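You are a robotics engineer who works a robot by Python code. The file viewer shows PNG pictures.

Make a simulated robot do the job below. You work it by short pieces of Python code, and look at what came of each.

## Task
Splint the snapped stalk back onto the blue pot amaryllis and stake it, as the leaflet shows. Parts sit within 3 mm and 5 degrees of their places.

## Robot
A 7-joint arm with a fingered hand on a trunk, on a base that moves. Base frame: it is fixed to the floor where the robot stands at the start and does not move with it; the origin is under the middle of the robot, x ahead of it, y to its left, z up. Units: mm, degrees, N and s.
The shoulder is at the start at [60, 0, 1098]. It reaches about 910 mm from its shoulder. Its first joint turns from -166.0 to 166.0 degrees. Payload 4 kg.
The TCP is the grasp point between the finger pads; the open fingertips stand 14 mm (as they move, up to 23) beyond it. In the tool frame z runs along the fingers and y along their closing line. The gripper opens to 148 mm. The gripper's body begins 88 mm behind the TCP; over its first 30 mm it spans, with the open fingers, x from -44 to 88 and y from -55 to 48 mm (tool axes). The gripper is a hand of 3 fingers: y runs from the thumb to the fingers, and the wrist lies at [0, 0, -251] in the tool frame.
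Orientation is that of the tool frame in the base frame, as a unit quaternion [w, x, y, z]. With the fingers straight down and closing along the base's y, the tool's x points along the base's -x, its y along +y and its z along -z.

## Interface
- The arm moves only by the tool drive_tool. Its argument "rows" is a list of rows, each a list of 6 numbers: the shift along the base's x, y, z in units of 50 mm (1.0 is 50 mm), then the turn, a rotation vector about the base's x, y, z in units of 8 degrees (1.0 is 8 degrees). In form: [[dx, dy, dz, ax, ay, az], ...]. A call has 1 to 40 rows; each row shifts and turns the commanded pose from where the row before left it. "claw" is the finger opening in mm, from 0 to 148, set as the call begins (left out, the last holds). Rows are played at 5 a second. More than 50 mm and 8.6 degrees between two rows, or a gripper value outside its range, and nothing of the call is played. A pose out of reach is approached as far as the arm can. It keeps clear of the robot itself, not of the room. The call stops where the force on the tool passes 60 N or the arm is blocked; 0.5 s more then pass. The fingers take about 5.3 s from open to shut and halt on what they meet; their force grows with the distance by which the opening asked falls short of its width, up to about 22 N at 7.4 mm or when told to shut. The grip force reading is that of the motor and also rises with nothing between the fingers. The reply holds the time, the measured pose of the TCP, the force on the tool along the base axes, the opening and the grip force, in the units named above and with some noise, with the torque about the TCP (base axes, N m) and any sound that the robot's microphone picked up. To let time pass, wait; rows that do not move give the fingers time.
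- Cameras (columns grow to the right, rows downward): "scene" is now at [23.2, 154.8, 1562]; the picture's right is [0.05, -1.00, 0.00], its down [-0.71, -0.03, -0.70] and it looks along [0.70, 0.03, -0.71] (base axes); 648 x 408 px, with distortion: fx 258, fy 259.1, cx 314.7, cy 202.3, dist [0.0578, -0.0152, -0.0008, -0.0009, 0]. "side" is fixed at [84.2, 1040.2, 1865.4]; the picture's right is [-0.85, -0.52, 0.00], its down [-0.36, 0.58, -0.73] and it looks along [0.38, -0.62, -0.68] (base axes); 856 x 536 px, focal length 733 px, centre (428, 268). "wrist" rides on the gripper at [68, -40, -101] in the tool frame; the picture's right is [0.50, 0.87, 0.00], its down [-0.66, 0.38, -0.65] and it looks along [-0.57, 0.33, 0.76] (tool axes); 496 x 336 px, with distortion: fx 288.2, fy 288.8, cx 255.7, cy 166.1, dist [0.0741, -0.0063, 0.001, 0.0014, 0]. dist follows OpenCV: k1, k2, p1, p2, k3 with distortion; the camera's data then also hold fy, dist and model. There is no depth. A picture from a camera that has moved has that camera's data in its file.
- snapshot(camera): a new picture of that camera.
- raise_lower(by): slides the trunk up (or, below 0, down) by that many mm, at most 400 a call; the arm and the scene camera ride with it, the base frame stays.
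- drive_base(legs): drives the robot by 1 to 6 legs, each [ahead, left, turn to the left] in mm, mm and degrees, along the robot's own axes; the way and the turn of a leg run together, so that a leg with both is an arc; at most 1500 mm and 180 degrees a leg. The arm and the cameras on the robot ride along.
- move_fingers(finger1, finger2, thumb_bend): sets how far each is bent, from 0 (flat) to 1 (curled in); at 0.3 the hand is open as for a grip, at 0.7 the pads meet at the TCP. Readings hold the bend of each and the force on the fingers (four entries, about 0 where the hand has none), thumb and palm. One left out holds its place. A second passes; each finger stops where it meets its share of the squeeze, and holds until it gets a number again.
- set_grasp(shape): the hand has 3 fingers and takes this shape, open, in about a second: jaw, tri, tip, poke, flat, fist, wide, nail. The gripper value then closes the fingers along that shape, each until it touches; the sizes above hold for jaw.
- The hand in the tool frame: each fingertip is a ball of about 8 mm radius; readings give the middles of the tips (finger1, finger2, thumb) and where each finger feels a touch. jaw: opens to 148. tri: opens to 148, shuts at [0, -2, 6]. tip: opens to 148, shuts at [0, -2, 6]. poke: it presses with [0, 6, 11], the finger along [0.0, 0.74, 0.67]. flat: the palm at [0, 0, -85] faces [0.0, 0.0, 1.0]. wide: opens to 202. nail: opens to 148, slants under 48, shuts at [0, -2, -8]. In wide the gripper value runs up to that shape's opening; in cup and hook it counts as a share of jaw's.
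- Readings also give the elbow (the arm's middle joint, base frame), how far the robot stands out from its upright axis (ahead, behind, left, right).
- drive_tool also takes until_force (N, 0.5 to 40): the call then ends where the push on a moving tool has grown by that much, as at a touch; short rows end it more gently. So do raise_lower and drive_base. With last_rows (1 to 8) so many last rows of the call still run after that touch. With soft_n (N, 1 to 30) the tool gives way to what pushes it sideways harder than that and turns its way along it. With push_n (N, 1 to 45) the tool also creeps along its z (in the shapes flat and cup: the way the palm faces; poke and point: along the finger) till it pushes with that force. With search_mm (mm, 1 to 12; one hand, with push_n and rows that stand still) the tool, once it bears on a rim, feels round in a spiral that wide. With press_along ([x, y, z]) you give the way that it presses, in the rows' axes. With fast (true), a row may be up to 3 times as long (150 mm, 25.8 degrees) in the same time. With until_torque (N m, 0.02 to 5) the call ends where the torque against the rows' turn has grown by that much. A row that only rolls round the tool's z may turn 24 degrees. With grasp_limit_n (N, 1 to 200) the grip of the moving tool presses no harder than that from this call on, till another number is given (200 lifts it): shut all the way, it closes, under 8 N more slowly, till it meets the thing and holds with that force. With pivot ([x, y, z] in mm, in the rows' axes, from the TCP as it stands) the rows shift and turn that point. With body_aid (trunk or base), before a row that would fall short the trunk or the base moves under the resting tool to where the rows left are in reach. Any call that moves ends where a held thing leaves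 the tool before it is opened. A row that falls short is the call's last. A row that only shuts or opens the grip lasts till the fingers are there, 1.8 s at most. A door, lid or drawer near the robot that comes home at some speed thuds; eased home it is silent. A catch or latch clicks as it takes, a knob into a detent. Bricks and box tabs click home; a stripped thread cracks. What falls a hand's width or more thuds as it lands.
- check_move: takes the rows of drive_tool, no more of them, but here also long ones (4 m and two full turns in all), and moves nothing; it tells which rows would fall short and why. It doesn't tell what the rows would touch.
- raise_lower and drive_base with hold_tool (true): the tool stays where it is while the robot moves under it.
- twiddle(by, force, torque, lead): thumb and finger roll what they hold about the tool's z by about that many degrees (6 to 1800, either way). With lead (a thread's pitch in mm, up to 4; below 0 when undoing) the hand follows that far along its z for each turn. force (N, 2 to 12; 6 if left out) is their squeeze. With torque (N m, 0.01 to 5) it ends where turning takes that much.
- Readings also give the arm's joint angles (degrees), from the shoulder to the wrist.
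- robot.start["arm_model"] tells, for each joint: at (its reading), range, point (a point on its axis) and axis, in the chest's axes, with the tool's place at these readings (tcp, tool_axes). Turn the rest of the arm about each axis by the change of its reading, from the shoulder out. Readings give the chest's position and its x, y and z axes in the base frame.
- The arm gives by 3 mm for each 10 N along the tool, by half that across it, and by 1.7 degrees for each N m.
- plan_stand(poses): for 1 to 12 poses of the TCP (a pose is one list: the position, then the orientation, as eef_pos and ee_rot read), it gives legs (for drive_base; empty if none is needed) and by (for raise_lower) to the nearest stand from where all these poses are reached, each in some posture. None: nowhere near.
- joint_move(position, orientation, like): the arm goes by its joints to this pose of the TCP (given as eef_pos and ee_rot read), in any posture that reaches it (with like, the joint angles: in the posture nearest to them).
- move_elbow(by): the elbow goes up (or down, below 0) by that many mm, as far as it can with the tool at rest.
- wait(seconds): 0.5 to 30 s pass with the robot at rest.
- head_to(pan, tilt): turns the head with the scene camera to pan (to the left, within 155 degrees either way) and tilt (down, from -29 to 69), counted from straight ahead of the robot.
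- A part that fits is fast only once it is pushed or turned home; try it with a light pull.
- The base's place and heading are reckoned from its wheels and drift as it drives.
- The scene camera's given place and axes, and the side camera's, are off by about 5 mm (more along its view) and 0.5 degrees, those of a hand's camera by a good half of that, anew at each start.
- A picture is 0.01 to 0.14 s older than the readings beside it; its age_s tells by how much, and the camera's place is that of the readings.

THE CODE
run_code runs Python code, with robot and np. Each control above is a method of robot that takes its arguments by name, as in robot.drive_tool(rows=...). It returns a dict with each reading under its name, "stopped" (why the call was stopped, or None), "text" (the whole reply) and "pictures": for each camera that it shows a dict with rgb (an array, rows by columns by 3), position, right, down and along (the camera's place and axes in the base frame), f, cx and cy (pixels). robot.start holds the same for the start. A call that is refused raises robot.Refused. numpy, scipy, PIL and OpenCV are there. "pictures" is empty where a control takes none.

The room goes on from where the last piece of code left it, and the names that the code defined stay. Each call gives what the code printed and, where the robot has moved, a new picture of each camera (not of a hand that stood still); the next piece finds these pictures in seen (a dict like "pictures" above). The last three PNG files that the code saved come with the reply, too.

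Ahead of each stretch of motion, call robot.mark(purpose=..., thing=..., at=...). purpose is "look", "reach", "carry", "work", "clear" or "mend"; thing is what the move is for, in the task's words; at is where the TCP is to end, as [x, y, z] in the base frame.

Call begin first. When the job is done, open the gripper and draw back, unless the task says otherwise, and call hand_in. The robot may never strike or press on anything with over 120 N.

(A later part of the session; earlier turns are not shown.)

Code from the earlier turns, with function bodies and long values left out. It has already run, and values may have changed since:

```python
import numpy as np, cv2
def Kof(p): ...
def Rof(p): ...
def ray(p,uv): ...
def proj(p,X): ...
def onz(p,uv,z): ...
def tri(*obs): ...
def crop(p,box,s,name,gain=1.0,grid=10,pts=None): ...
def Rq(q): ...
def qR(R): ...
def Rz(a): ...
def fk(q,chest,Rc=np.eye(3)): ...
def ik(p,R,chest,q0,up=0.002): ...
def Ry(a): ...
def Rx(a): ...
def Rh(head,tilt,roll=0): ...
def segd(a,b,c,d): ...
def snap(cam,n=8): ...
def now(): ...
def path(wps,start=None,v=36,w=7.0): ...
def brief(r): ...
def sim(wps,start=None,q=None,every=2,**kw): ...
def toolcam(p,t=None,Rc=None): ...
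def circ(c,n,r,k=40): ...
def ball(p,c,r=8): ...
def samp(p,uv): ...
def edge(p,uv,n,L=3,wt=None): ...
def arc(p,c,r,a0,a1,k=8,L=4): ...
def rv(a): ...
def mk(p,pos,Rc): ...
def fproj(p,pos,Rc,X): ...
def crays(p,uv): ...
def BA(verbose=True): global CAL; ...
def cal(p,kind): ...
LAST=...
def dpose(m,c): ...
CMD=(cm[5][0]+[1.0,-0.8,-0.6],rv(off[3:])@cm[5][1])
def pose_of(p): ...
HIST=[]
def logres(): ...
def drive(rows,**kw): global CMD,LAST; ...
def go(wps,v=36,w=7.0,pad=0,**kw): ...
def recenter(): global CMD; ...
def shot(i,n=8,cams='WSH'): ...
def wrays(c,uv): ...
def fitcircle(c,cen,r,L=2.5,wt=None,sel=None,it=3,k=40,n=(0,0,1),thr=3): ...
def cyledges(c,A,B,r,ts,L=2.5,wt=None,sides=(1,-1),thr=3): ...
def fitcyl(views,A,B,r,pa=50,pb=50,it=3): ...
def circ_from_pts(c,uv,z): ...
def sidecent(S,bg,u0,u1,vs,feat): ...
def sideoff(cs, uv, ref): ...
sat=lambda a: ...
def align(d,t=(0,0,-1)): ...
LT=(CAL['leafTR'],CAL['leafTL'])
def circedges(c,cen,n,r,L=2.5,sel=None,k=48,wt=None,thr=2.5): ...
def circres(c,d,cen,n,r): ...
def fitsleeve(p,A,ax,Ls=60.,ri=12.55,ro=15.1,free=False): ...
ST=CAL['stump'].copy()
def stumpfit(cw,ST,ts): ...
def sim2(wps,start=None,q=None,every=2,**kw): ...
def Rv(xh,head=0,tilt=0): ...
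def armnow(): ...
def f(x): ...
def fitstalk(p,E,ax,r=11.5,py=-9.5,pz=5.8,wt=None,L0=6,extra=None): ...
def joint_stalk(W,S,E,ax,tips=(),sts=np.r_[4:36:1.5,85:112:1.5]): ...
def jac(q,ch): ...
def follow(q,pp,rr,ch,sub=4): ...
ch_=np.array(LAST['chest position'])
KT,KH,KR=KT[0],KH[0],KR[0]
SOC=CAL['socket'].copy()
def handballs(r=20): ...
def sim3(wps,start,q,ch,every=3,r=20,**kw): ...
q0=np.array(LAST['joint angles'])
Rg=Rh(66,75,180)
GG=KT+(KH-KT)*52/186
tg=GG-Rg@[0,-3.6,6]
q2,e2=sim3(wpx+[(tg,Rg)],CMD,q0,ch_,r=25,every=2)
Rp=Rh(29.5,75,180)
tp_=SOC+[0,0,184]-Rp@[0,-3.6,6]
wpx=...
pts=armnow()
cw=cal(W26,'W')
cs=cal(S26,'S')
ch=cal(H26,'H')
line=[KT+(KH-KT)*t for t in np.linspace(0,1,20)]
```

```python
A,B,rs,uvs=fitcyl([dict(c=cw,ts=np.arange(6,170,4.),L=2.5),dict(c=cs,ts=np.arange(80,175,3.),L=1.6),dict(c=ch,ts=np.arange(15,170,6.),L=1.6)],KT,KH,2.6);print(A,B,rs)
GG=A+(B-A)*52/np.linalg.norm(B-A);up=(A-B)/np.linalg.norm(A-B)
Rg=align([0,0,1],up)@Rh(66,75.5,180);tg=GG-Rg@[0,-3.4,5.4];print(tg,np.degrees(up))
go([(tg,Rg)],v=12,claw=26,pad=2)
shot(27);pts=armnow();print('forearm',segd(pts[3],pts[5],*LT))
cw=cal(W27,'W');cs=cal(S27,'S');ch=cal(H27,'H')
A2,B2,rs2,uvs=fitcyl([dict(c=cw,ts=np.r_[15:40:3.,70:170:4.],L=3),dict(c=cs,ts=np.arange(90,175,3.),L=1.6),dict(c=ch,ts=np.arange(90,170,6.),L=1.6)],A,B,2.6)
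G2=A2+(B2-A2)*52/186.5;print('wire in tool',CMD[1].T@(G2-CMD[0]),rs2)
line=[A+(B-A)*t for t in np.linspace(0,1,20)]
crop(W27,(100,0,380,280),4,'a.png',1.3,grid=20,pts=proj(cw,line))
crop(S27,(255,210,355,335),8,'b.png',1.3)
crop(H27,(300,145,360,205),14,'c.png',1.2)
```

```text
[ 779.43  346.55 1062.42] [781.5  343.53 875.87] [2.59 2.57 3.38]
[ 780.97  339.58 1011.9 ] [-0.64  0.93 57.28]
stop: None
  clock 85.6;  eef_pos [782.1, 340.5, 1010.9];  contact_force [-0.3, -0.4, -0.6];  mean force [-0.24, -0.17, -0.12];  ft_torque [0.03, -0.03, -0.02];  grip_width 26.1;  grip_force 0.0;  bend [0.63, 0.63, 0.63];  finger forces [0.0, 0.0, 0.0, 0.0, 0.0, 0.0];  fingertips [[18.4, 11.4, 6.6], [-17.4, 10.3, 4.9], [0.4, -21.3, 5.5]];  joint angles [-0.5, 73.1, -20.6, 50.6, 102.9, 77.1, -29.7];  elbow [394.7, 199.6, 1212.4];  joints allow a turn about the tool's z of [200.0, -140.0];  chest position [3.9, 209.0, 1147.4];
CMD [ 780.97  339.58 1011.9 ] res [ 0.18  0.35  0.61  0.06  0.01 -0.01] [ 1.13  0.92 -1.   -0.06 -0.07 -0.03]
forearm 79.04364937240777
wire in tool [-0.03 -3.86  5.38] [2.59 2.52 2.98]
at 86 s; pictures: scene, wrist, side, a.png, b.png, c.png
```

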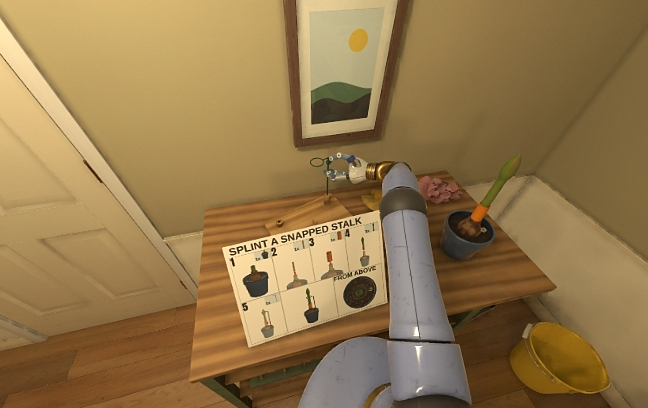

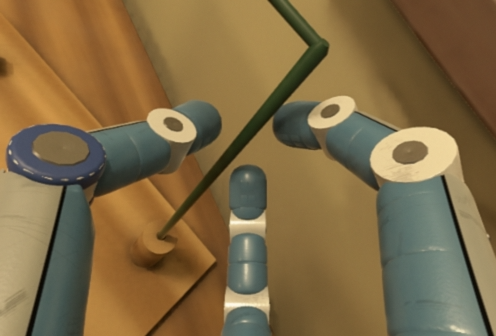

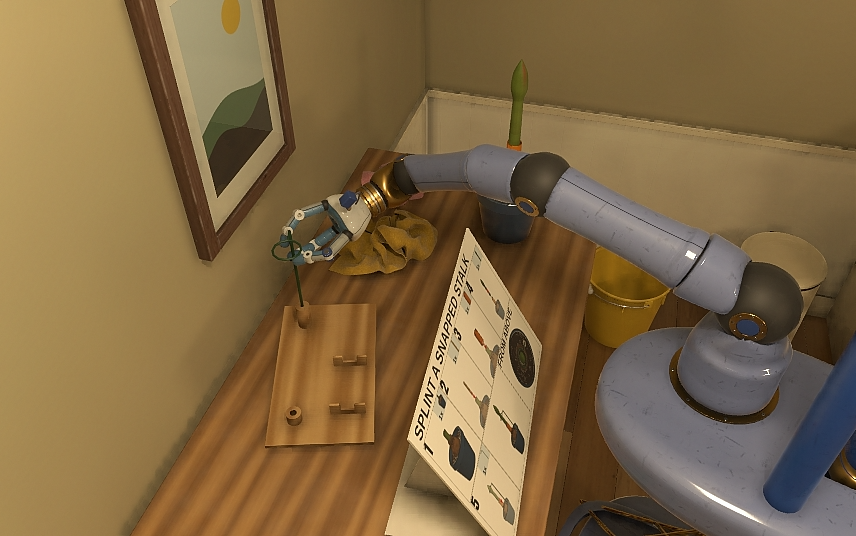

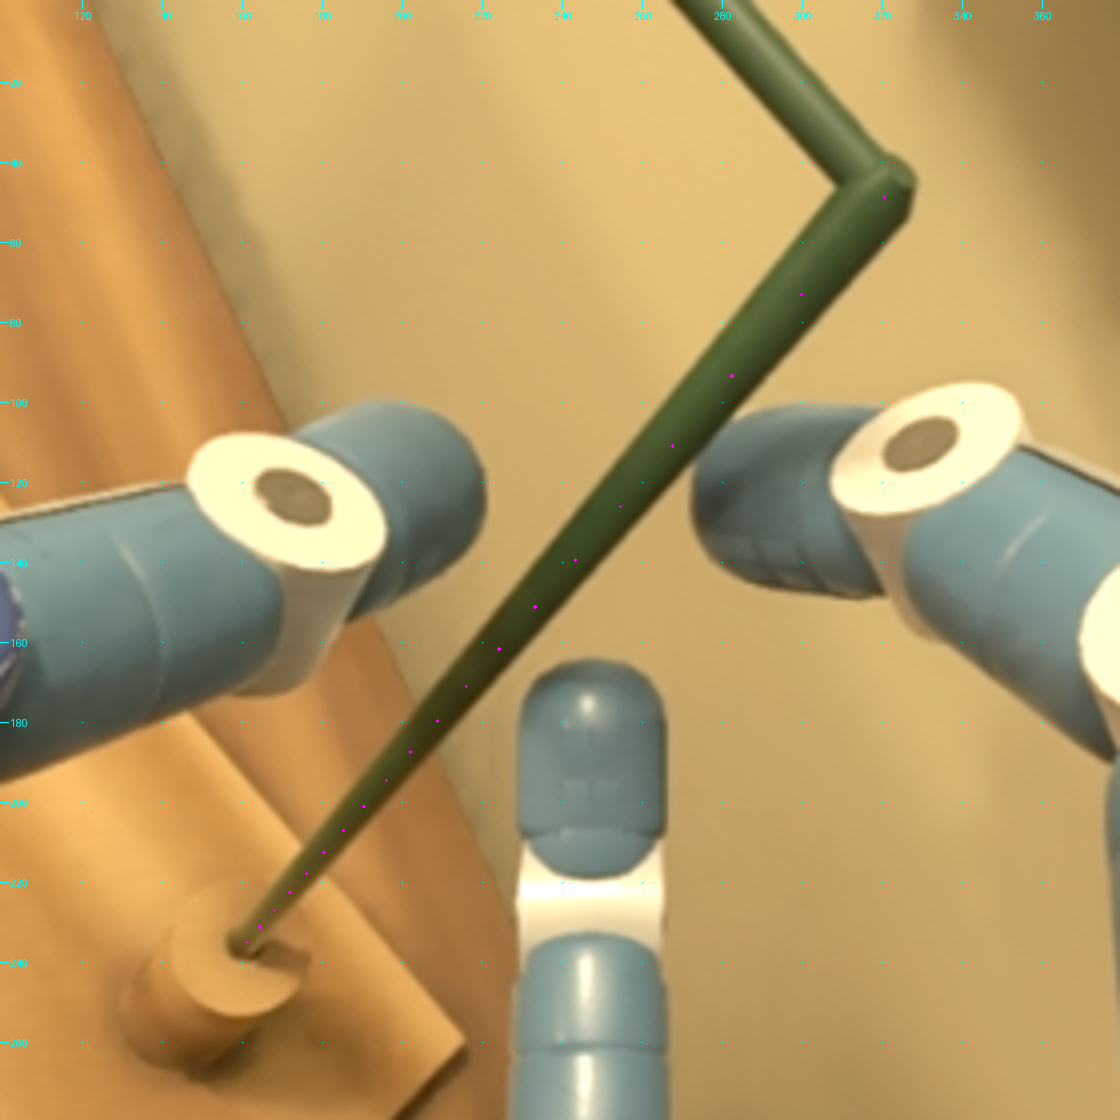

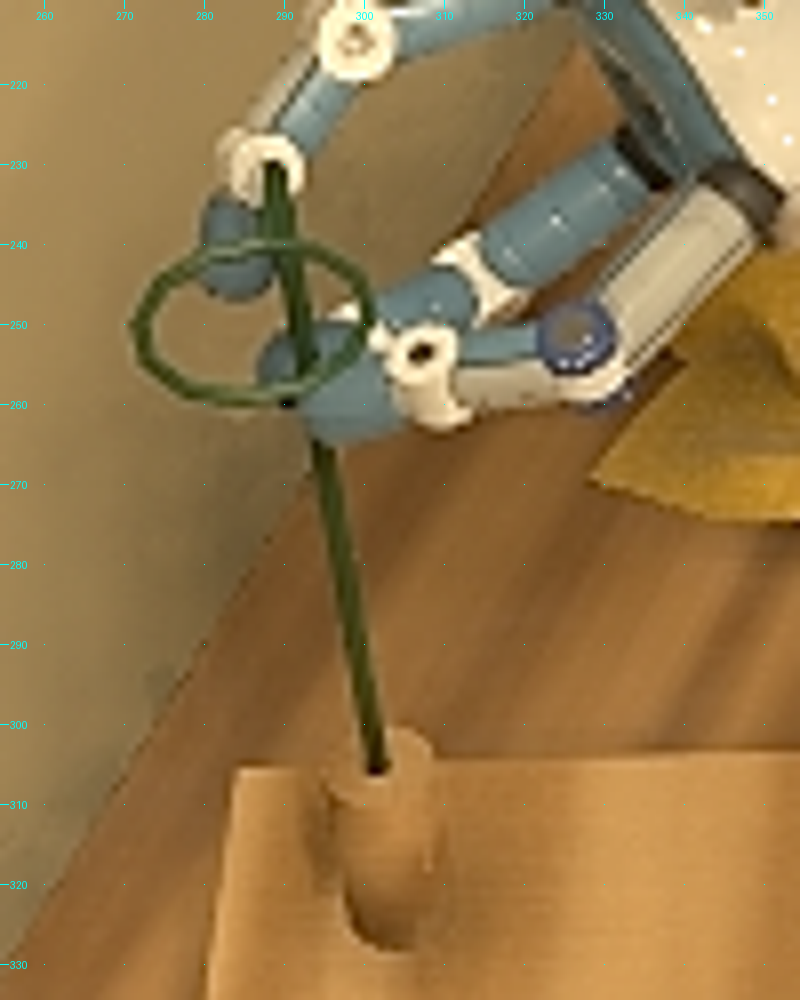

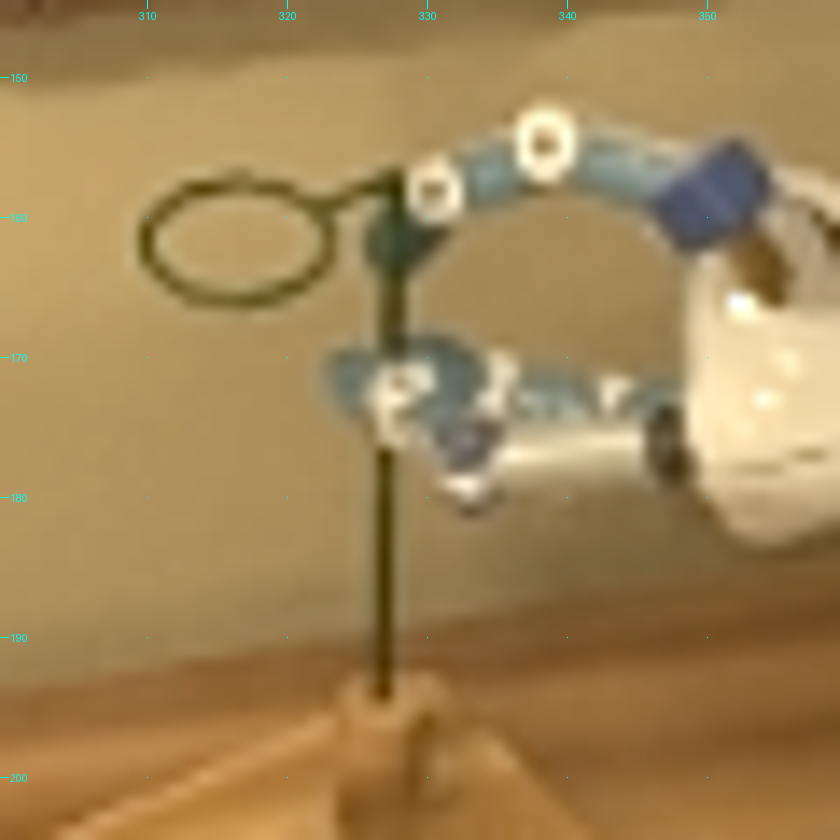

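```python
drive([[0]*6]*4,claw=3,grasp_limit_n=16)
shot(28)
cw=cal(W28,'W')
crop(W28,(100,0,380,280),4,'a.png',1.3,grid=20,pts=proj(cw,line))
crop(S28,(255,210,355,335),8,'b.png',1.3)
```

```text
stop: None
  clock 87.7;  eef_pos [782.1, 340.3, 1010.8];  contact_force [0.7, 0.8, 0.5];  mean force [0.18, 0.18, 0.09];  ft_torque [0.01, -0.01, -0.01];  grip_width 10.4;  grip_force 15.8;  bend [0.71, 0.71, 0.67];  finger forces [11.7, 12.9, 0.1, 0.1, 14.8, 0.1];  fingertips [[5.4, 3.9, 2.6], [-5.8, 4.4, 2.5], [-0.2, -11.0, 4.8]];  touch [[3.2, 1.1, 2.7], [-4.4, 1.0, 2.4], [0.1, -5.5, 3.0]];  joint angles [-0.5, 73.1, -20.6, 50.7, 102.9, 77.1, -29.7];  elbow [394.7, 199.6, 1212.4];  joints allow a turn about the tool's z of [200.0, -140.0];  chest position [3.9, 209.0, 1147.4];
CMD [ 780.97  339.58 1011.9 ] res [ 0.17  0.2   0.48  0.05  0.03 -0.02] [ 1.13  0.72 -1.1  -0.06 -0.07 -0.03]
at 88 s; pictures: scene, wrist, side, a.png, b.png
```

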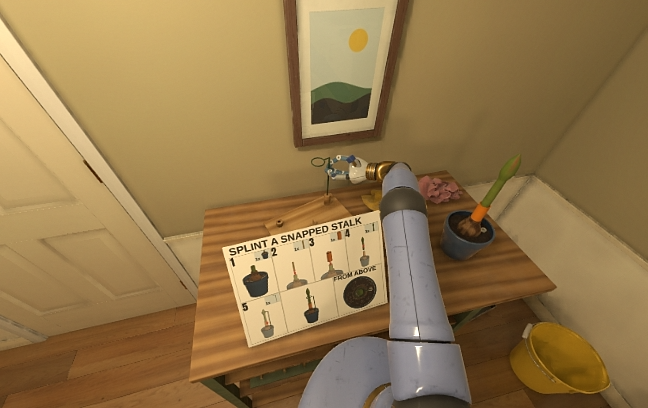

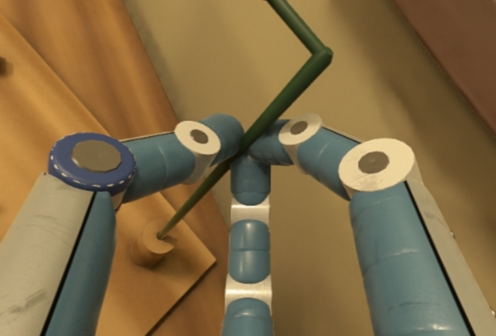

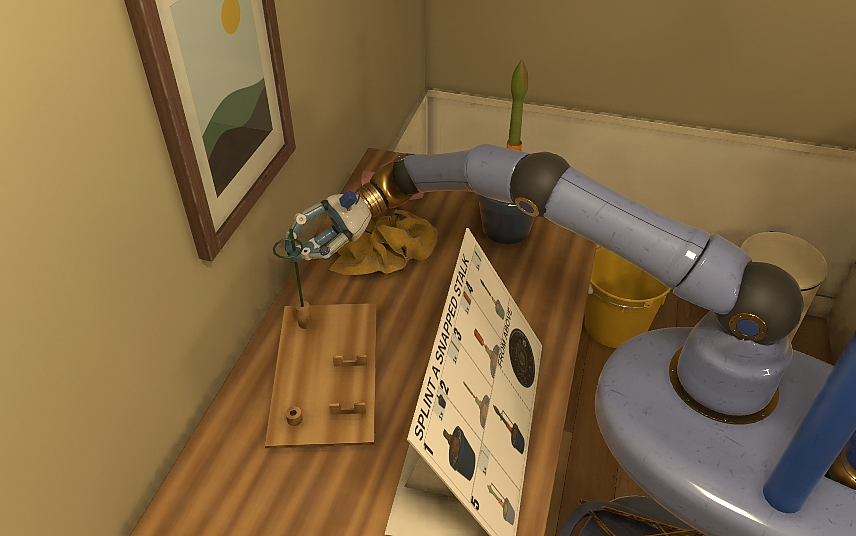

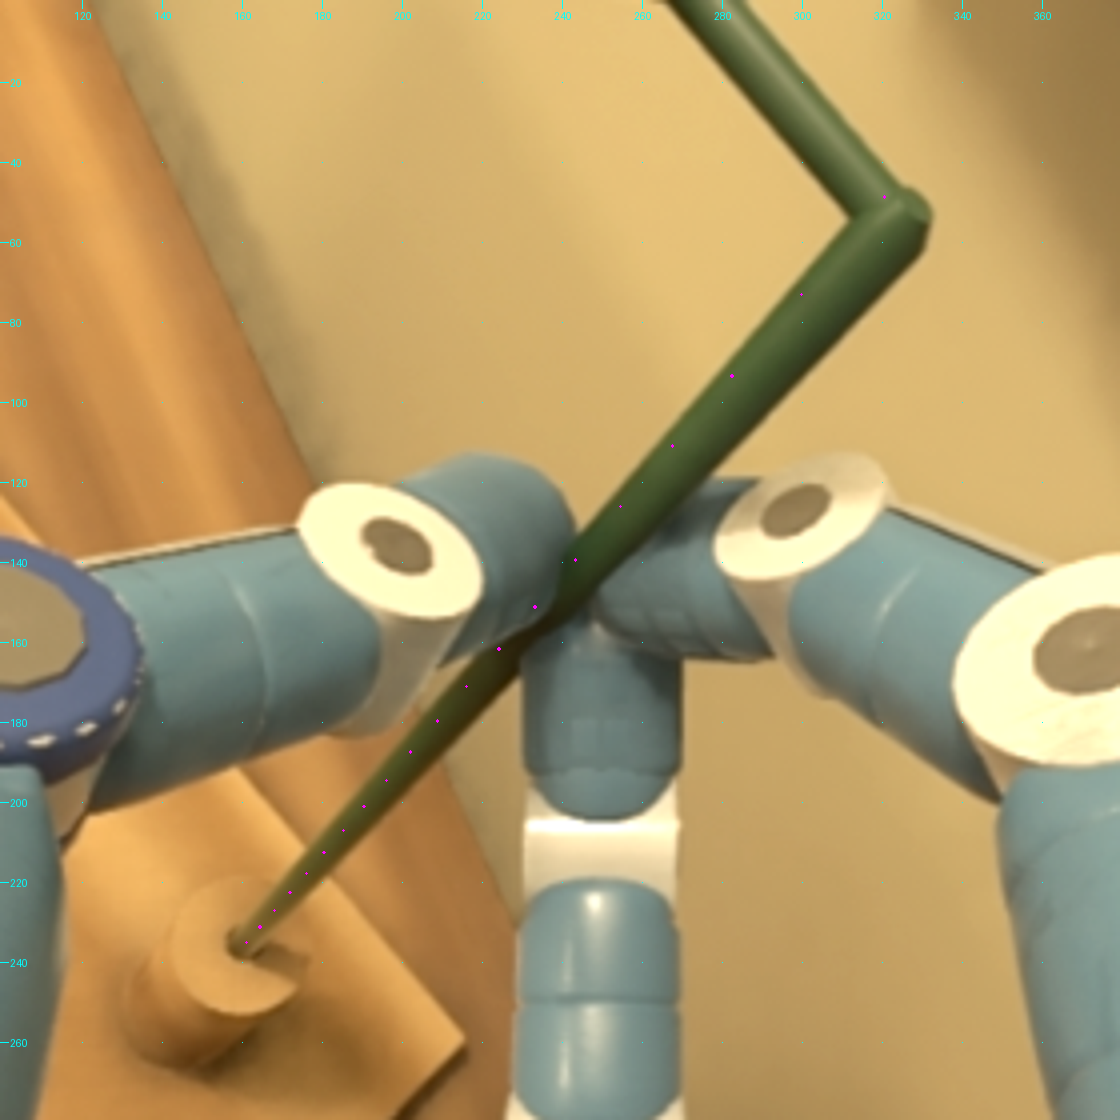

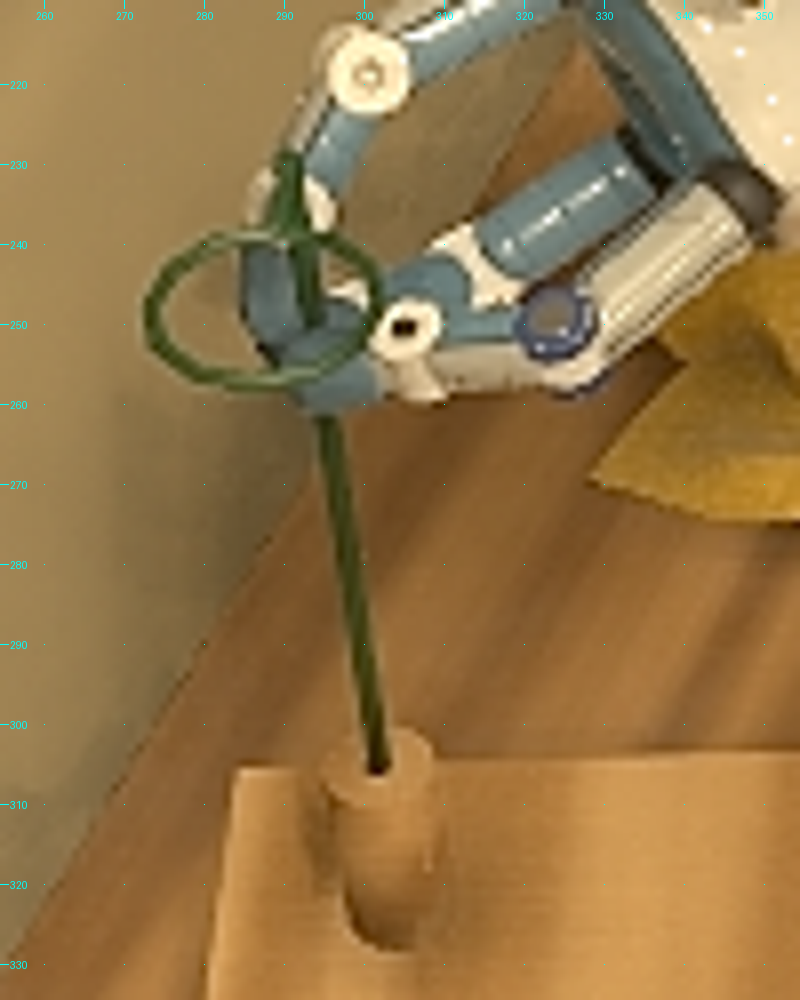

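```python
robot.mark(purpose='carry',thing='ring stake',at=[580,-170,1065])
recenter()
go([(CMD[0]+[-0.5,0,66],None)],v=16,until_force=3)
shot(29)
crop(W29,(100,0,380,300),4,'a.png',1.3,grid=20)
crop(S29,(245,175,345,335),7,'b.png',1.3)
crop(H29,(300,125,360,210),12,'c.png',1.2)
```

```text
recentered by [ 0.43  0.37 -0.17 -0.   -0.02 -0.01] 6
stop: stopped in row 4: the held thing left the tool; the commanded pose is now the measured one
  clock 89.5;  eef_pos [780.6, 341.2, 1048.0];  contact_force [-0.6, -0.9, -1.3];  ft_torque [0.01, 0.02, 0.0];  grip_width 8.2;  grip_force 11.4;  bend [0.71, 0.71, 0.68];  finger forces [0.0, 0.0, 0.1, 0.0, 0.0, 0.0];  fingertips [[6.9, 2.9, 3.3], [-6.4, 2.5, 4.2], [-0.7, -8.0, 4.1]];  joint angles [-0.8, 69.0, -20.6, 52.4, 101.5, 77.2, -27.3];  elbow [387.9, 199.9, 1236.4];  joints allow a turn about the tool's z of [200.0, -150.0];  chest position [3.8, 209.0, 1147.4];  stopped in row 4 the held thing left the tool; the commanded pose is now the measured one;
planned [ 780.91  339.94 1077.73]
CMD [ 780.51  341.5  1048.43] res [-0.01  0.33  0.33  0.1   0.09  0.02] [ 0.09 -0.3  -0.43 -0.08 -0.08 -0.01]
at 90 s; pictures: scene, wrist, side, a.png, b.png, c.png
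```

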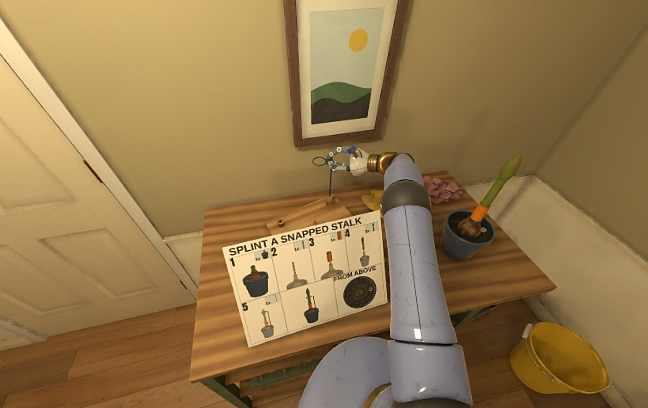

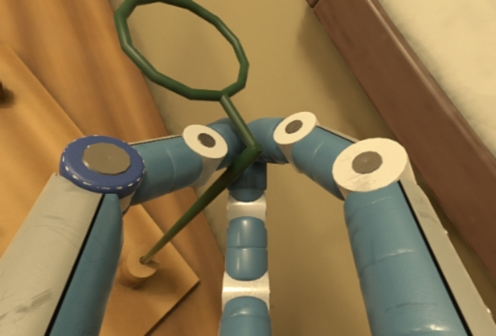

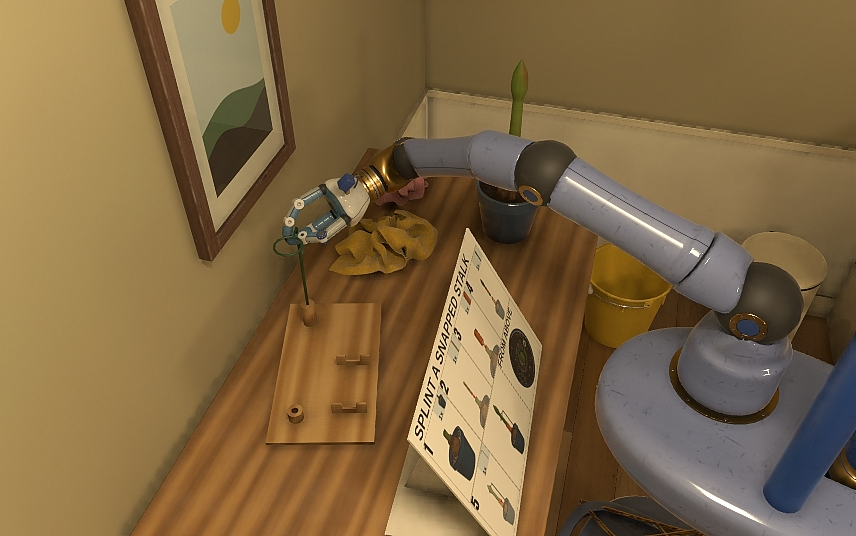

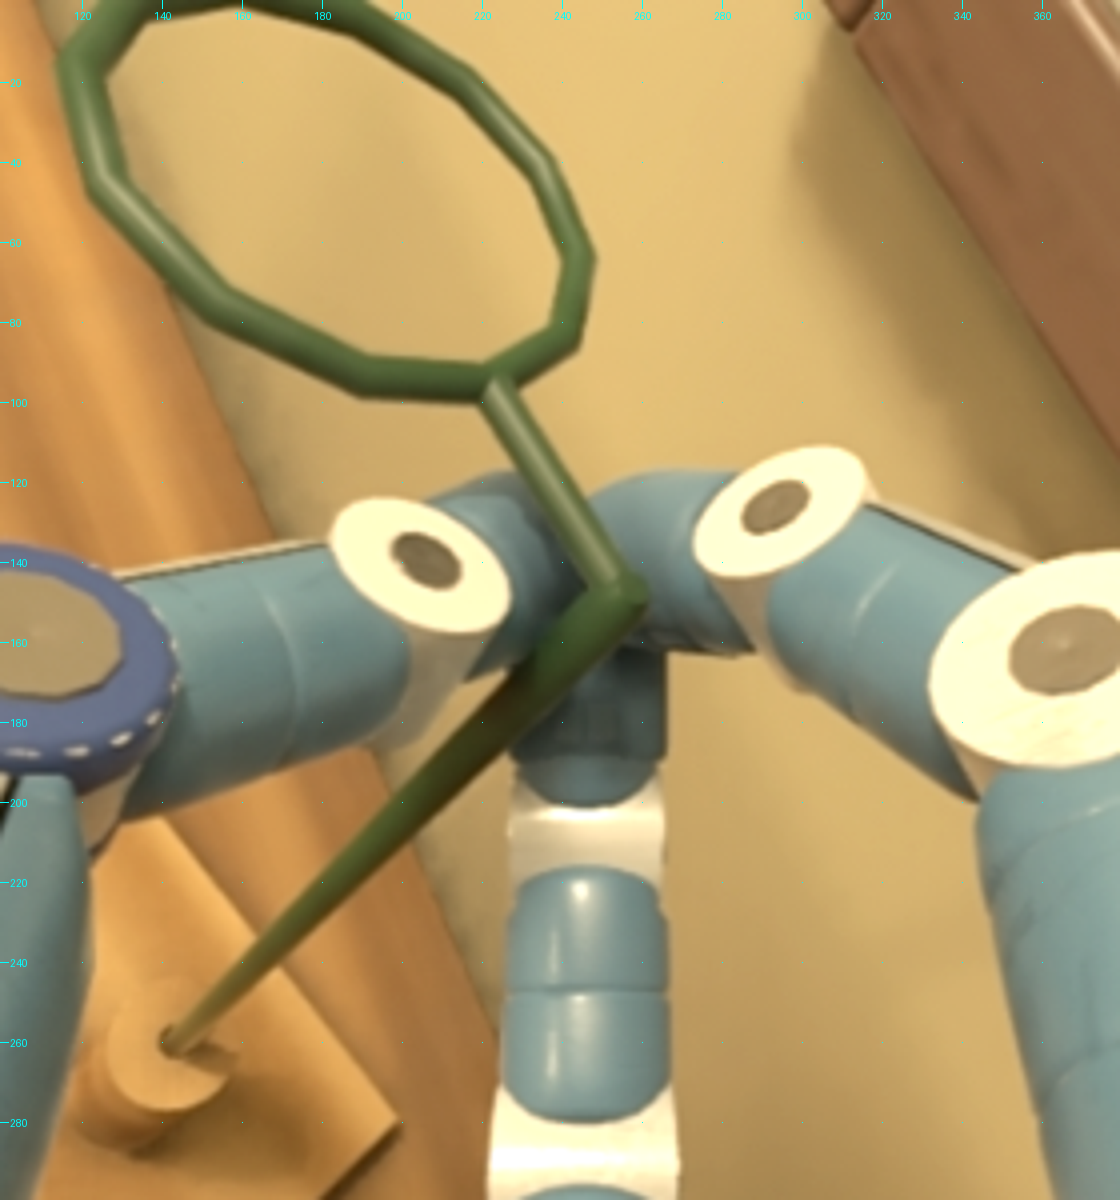

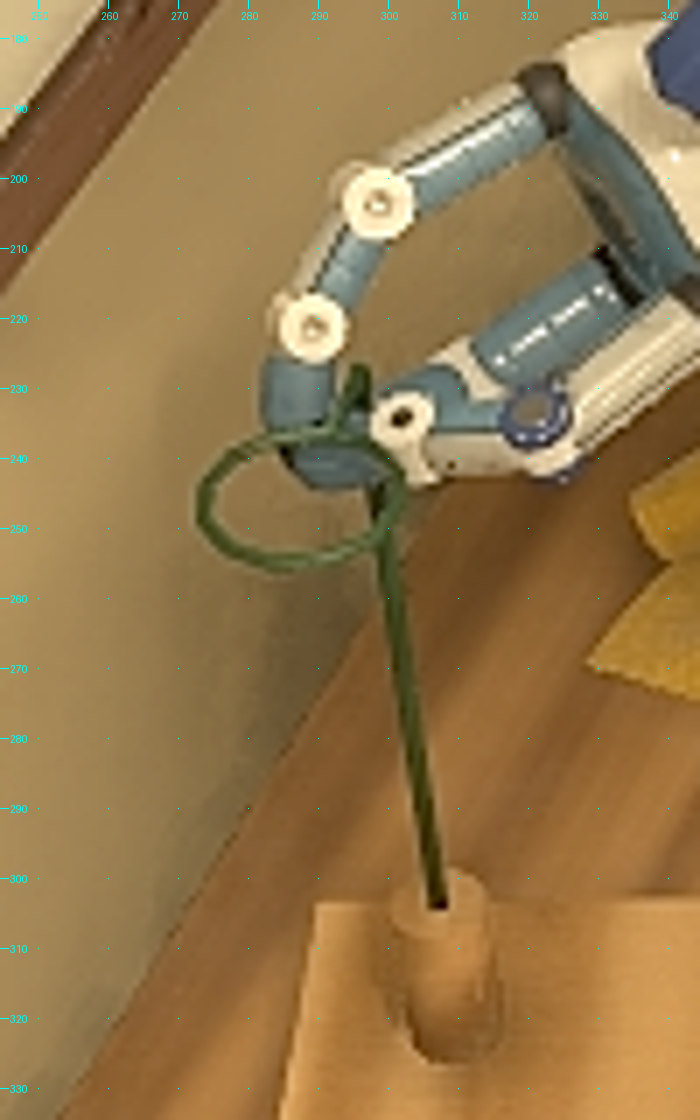

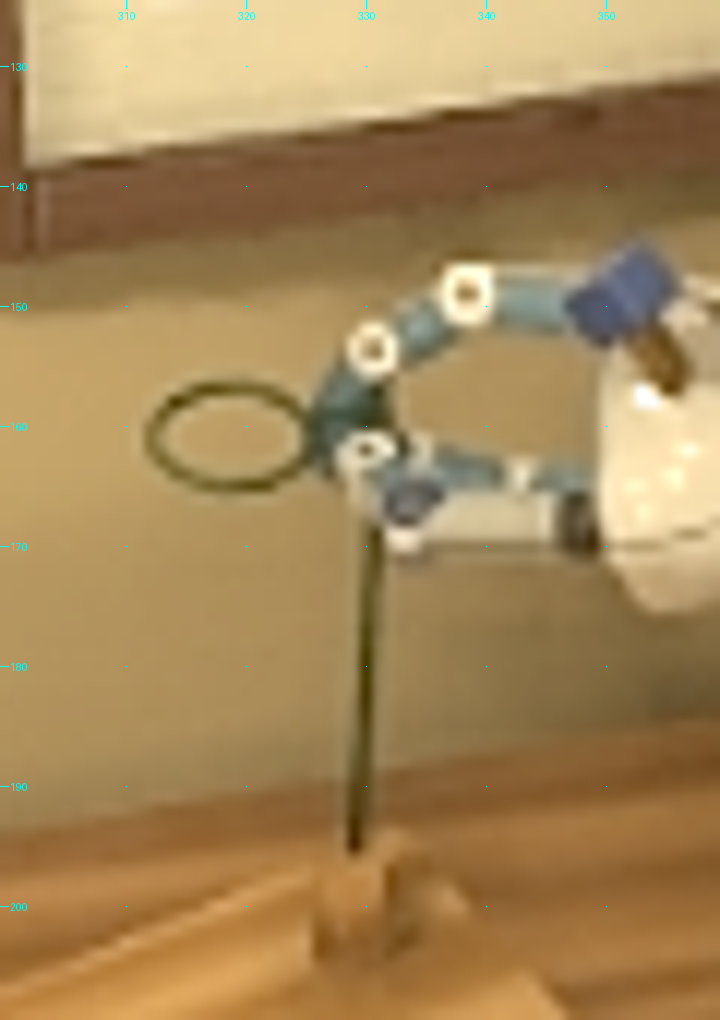

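```python
cw=cal(W29,'W');cs=cal(S29,'S');ch=cal(H29,'H')
KT=tri((cs,(295.6,227.5)),(cw,(253.5,149)));KH=tri((cs,(307,303.8)),(ch,(329,195.3)),(cw,(142.5,259.5)));KR=tri((cs,(287.6,245.9)),(ch,(318.8,160.9)),(cw,(185,42)));print(KT,KH,KR)
KT,KH,KR=KT[0],KH[0],KR[0]
A,B,rs,uvs=fitcyl([dict(c=cw,ts=np.arange(30,170,4.),L=2.5),dict(c=cs,ts=np.arange(80,175,3.),L=1.6),dict(c=ch,ts=np.arange(60,170,6.),L=1.6)],KT,KH,2.6);print(A,B,rs)
print('ring heading',np.degrees(np.arctan2(*(KR-A)[[1,0]])),np.linalg.norm(KR-A))
p,R=CMD;print('tool: top',R.T@(A-p),'ring',R.T@(KR-p))
for uv in [(223,95),(241,84),(244,64),(235,40),(216,20),(189.5,93),(153,76),(126,45),(120,17)]:
    X=onz(cw,uv,KR[2]);print(np.linalg.norm(X-KR).round(1),end=' ')
rp=np.vstack([circ(KR,[0,0,1],22.5,40),A+(KR-A)*np.linspace(0,.55,12)[:,None],A+(B-A)*np.linspace(0,.4,30)[:,None]])
for r_ in [8,12,16,21]:
    HC,HR=handballs(r_);X=p+HC@R.T;D=np.linalg.norm(X[:,None]-rp[None],axis=2).min(1)-HR-2.3;print('\n',r_,D[11:].round(1))
print('tray corners',[onz(cs,uv,827.3) for uv in [(289.7,303.5),(381,303),(374.3,441.3),(265.5,442)]])
```

```text
(array([ 773.21,  334.85, 1063.79]), [array([0.1, 0.1]), array([ 0.6, -0.2])]) (array([774.51, 335.84, 878.66]), [array([ 0.1, -0.3]), array([-0.1,  0.1]), array([ 0.5, -0. ])]) (array([ 754.47,  378.52, 1064.1 ]), [array([ 0.3, -0.1]), array([-0.2,  0. ]), array([0.9, 0.8])])
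[ 773.21  334.44 1063.79] [775.3  335.31 878.67] [2.54 2.59 3.04]
ring heading 113.03576882325873 47.894617550904634
tool: top [ 12.44  -3.54 -13.11] ring [ 21.77 -38.59  18.18]
24.3 24.9 24.6 25.2 24.6 23.7 23.6 22.5 22.0 
 8 [ 7.3  3.6 26.  48.9  4.   1.3 27.4 54.5  4.4  3.6 20.1 50.3]

 12 [ 9.   6.9 28.  48.9  4.4  3.4 28.6 54.5  5.9  3.  20.4 50.3]

 16 [10.7 10.3 30.  48.9  5.1  5.6 29.7 54.5  6.2  2.4 20.7 50.3]

 21 [12.9 14.9 32.6 48.9  6.3  8.4 31.2 54.5  6.2  2.  21.2 50.3]
tray corners [array([839.98, 317.13, 827.3 ]), array([686.86, 222.82, 827.3 ]), array([518.32, 493.01, 827.3 ]), array([671.39, 587.34, 827.3 ])]
at 90 s; pictures: none, as the robot has not moved
```

```python
GG=A+(B-A)*55/np.linalg.norm(B-A)
Rg=Rh(62,77,180);tg=GG-Rg@[0,-4.2,5.6];print(tg-CMD[0])
wpr=[(CMD[0]+[0,0,-20],None),(tg,Rg)]
RING=KR;q2,e2=sim3(wpr,CMD,np.array(LAST['joint angles']),ch_,every=3,v=10)
robot.mark(purpose='mend',thing='ring stake',at=tg.tolist())
go(wpr,v=10,claw=26,pad=2,grasp_limit_n=11)
recenter();shot(30)
cw=cal(W30,'W');cs=cal(S30,'S');ch=cal(H30,'H')
A2,B2,rs2,uvs=fitcyl([dict(c=cw,ts=np.r_[8:40:3.,70:170:4.],L=4),dict(c=cs,ts=np.arange(90,175,3.),L=1.6),dict(c=ch,ts=np.arange(90,170,6.),L=1.6)],A,B,2.6)
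G2=A2+(B2-A2)*55/185;print('wire in tool',CMD[1].T@(G2-CMD[0]),rs2,A2,B2)
line=[A+(B-A)*t for t in np.linspace(0,1,20)]
crop(W30,(100,0,380,280),4,'a.png',1.3,grid=20,pts=proj(cw,line))
```

```text
[ -5.53 -13.59 -38.38]
0 [ 781.  342. 1048.] [ -1.  69. -21.  52. 101.  77. -27.] 0.0 elb [ 390.  200. 1236.] arm-leaf 62 arm-plant 203 hand-leaf 151 hand-plant 201
3 [ 781.  342. 1031.] [ -0.  71. -20.  52. 102.  77. -28.] 0.0 elb [ 393.  199. 1225.] arm-leaf 50 arm-plant 203 hand-leaf 149 hand-plant 201
6 [ 776.  330. 1012.] [  0.  70. -19.  58. 105.  76. -34.] 0.0 elb [ 392.  196. 1228.] arm-leaf 42 arm-plant 183 hand-leaf 135 hand-plant 178
7 [ 775.  328. 1010.] [  0.  70. -19.  59. 106.  76. -35.] 0.0 elb [ 392.  196. 1230.] arm-leaf 41 arm-plant 179 hand-leaf 133 hand-plant 174
stop: None
  clock 91.8;  eef_pos [775.1, 327.3, 1010.2];  contact_force [0.3, -0.6, -0.2];  mean force [-0.09, 0.18, -0.37];  ft_torque [-0.01, 0.03, 0.01];  grip_width 26.3;  grip_force 0.1;  bend [0.63, 0.63, 0.63];  finger forces [0.0, 0.0, 0.0, 0.1, 0.1, 0.1];  fingertips [[17.8, 11.2, 6.4], [-18.1, 10.0, 6.3], [0.3, -21.0, 5.5]];  joint angles [0.4, 69.9, -17.9, 59.3, 105.3, 75.5, -34.7];  elbow [388.1, 192.6, 1233.3];  joints allow a turn about the tool's z of [200.0, -140.0];  chest position [4.0, 209.1, 1147.4];
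CMD [ 774.98  327.91 1010.05] res [ 0.83 -0.93  0.86 -0.01  0.02 -0.03] [ 0.12 -0.61  0.15  0.08 -0.06  0.04]
recentered by [ 0.26 -0.38  0.23  0.02 -0.01  0.  ] 4
wire in tool [ 0.22 -5.74  7.73] [2.6  2.47 3.51] [ 772.97  337.43 1063.8 ] [775.5  335.72 878.67]
at 92 s; pictures: scene, wrist, side, a.png
```

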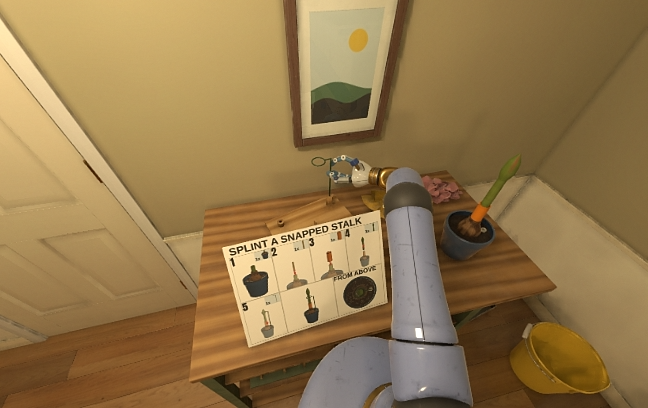

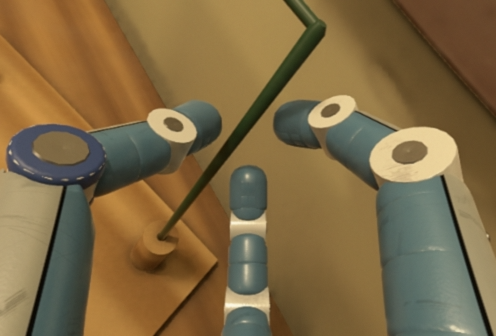

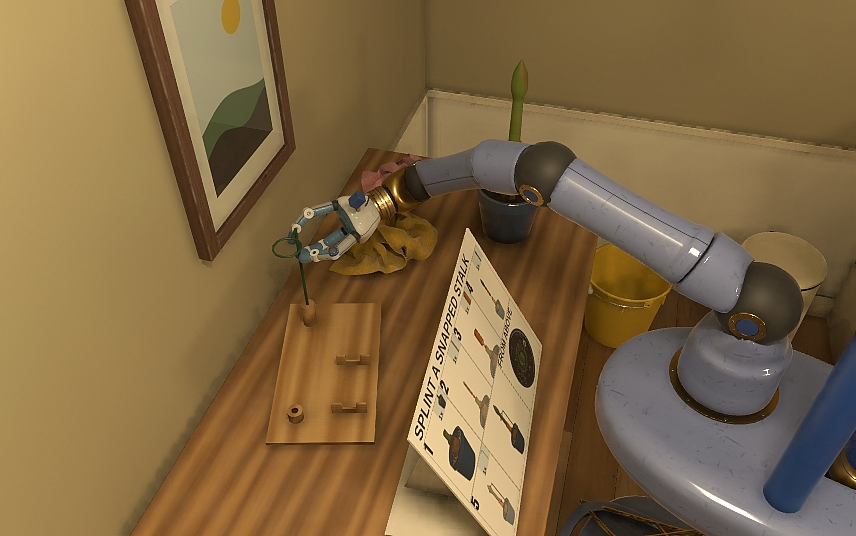

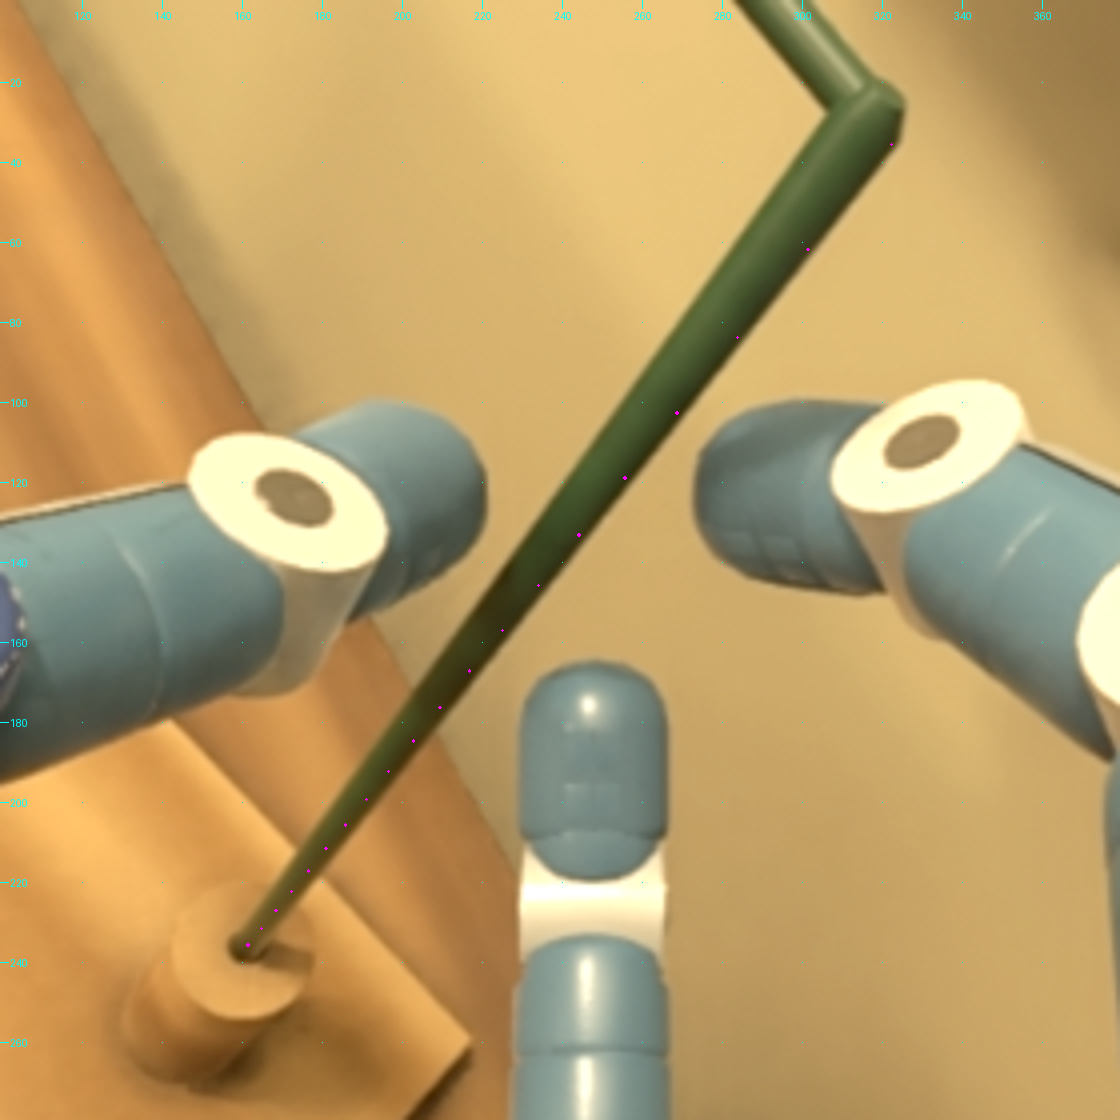

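```python
d=CMD[1]@[0,-1.8,1.8]
drive([[*(d/50),0,0,0]])
def fingers(**kw):
    global LAST
    LAST=robot.move_fingers(**kw);brief(LAST);logres()
fingers(finger1=0.675,finger2=0.675,thumb_bend=0.65)
shot(31)
cw=cal(W31,'W');cs=cal(S31,'S');ch=cal(H31,'H')
A3,B3,rs2,uvs=fitcyl([dict(c=cw,ts=np.r_[8:36:3.,75:170:4.],L=4),dict(c=cs,ts=np.arange(90,175,3.),L=1.6),dict(c=ch,ts=np.arange(90,170,6.),L=1.6)],A2,B2,2.6)
G3=CMD[1].T@(A3+(B3-A3)*55/185-CMD[0]);print('wire in tool',G3,rs2,A3,B3)
line=[A3+(B3-A3)*t for t in np.linspace(0,1,20)]
crop(W31,(100,0,380,280),4,'a.png',1.3,grid=20,pts=proj(cw,line))
crop(S31,(265,215,345,315),9,'b.png',1.3)
```

```text
stop: None
  clock 92.3;  eef_pos [774.8, 329.3, 1007.9];  contact_force [-0.2, 0.1, 0.5];  ft_torque [-0.01, -0.01, -0.01];  grip_width 26.3;  grip_force 0.0;  bend [0.63, 0.63, 0.63];  finger forces [0.0, 0.0, 0.1, 0.0, 0.1, 0.0];  fingertips [[17.8, 11.2, 6.4], [-18.1, 10.0, 6.3], [0.3, -21.0, 5.5]];  joint angles [0.2, 69.8, -17.8, 59.8, 105.4, 75.4, -35.0];  elbow [391.2, 196.5, 1231.0];  joints allow a turn about the tool's z of [200.0, -140.0];  chest position [3.9, 209.1, 1147.4];
CMD [ 774.47  329.93 1009.88] res [-0.57 -0.1  -0.    0.    0.17 -0.05] [ 0.33 -0.63 -1.98  0.03  0.01 -0.01]
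stop: None
  clock 93.2;  eef_pos [774.8, 329.2, 1007.8];  contact_force [-0.3, 0.1, -0.8];  mean force [0.18, 0.26, 0.24];  ft_torque [0.02, -0.01, 0.02];  grip_width 12.2;  grip_force 0.0;  bend [0.67, 0.67, 0.65];  finger forces [0.0, 0.0, 0.0, 0.0, 0.0, 0.0];  fingertips [[11.9, 6.8, 6.0], [-12.5, 7.5, 5.8], [0.0, -17.2, 6.3]];  joint angles [0.2, 69.8, -17.8, 59.7, 105.3, 75.4, -35.0];  elbow [391.2, 196.5, 1231.0];  chest position [3.9, 209.0, 1147.4];
CMD [ 774.47  329.93 1009.88] res [-0.61 -0.17 -0.02  0.01  0.18 -0.03] [ 0.33 -0.73 -2.08  0.03  0.01 -0.01]
wire in tool [ 0.24 -4.01  6.01] [2.56 2.48 3.35] [ 772.98  337.58 1063.8 ] [775.41 335.72 878.67]
at 93 s; pictures: scene, wrist, side, a.png, b.png
```

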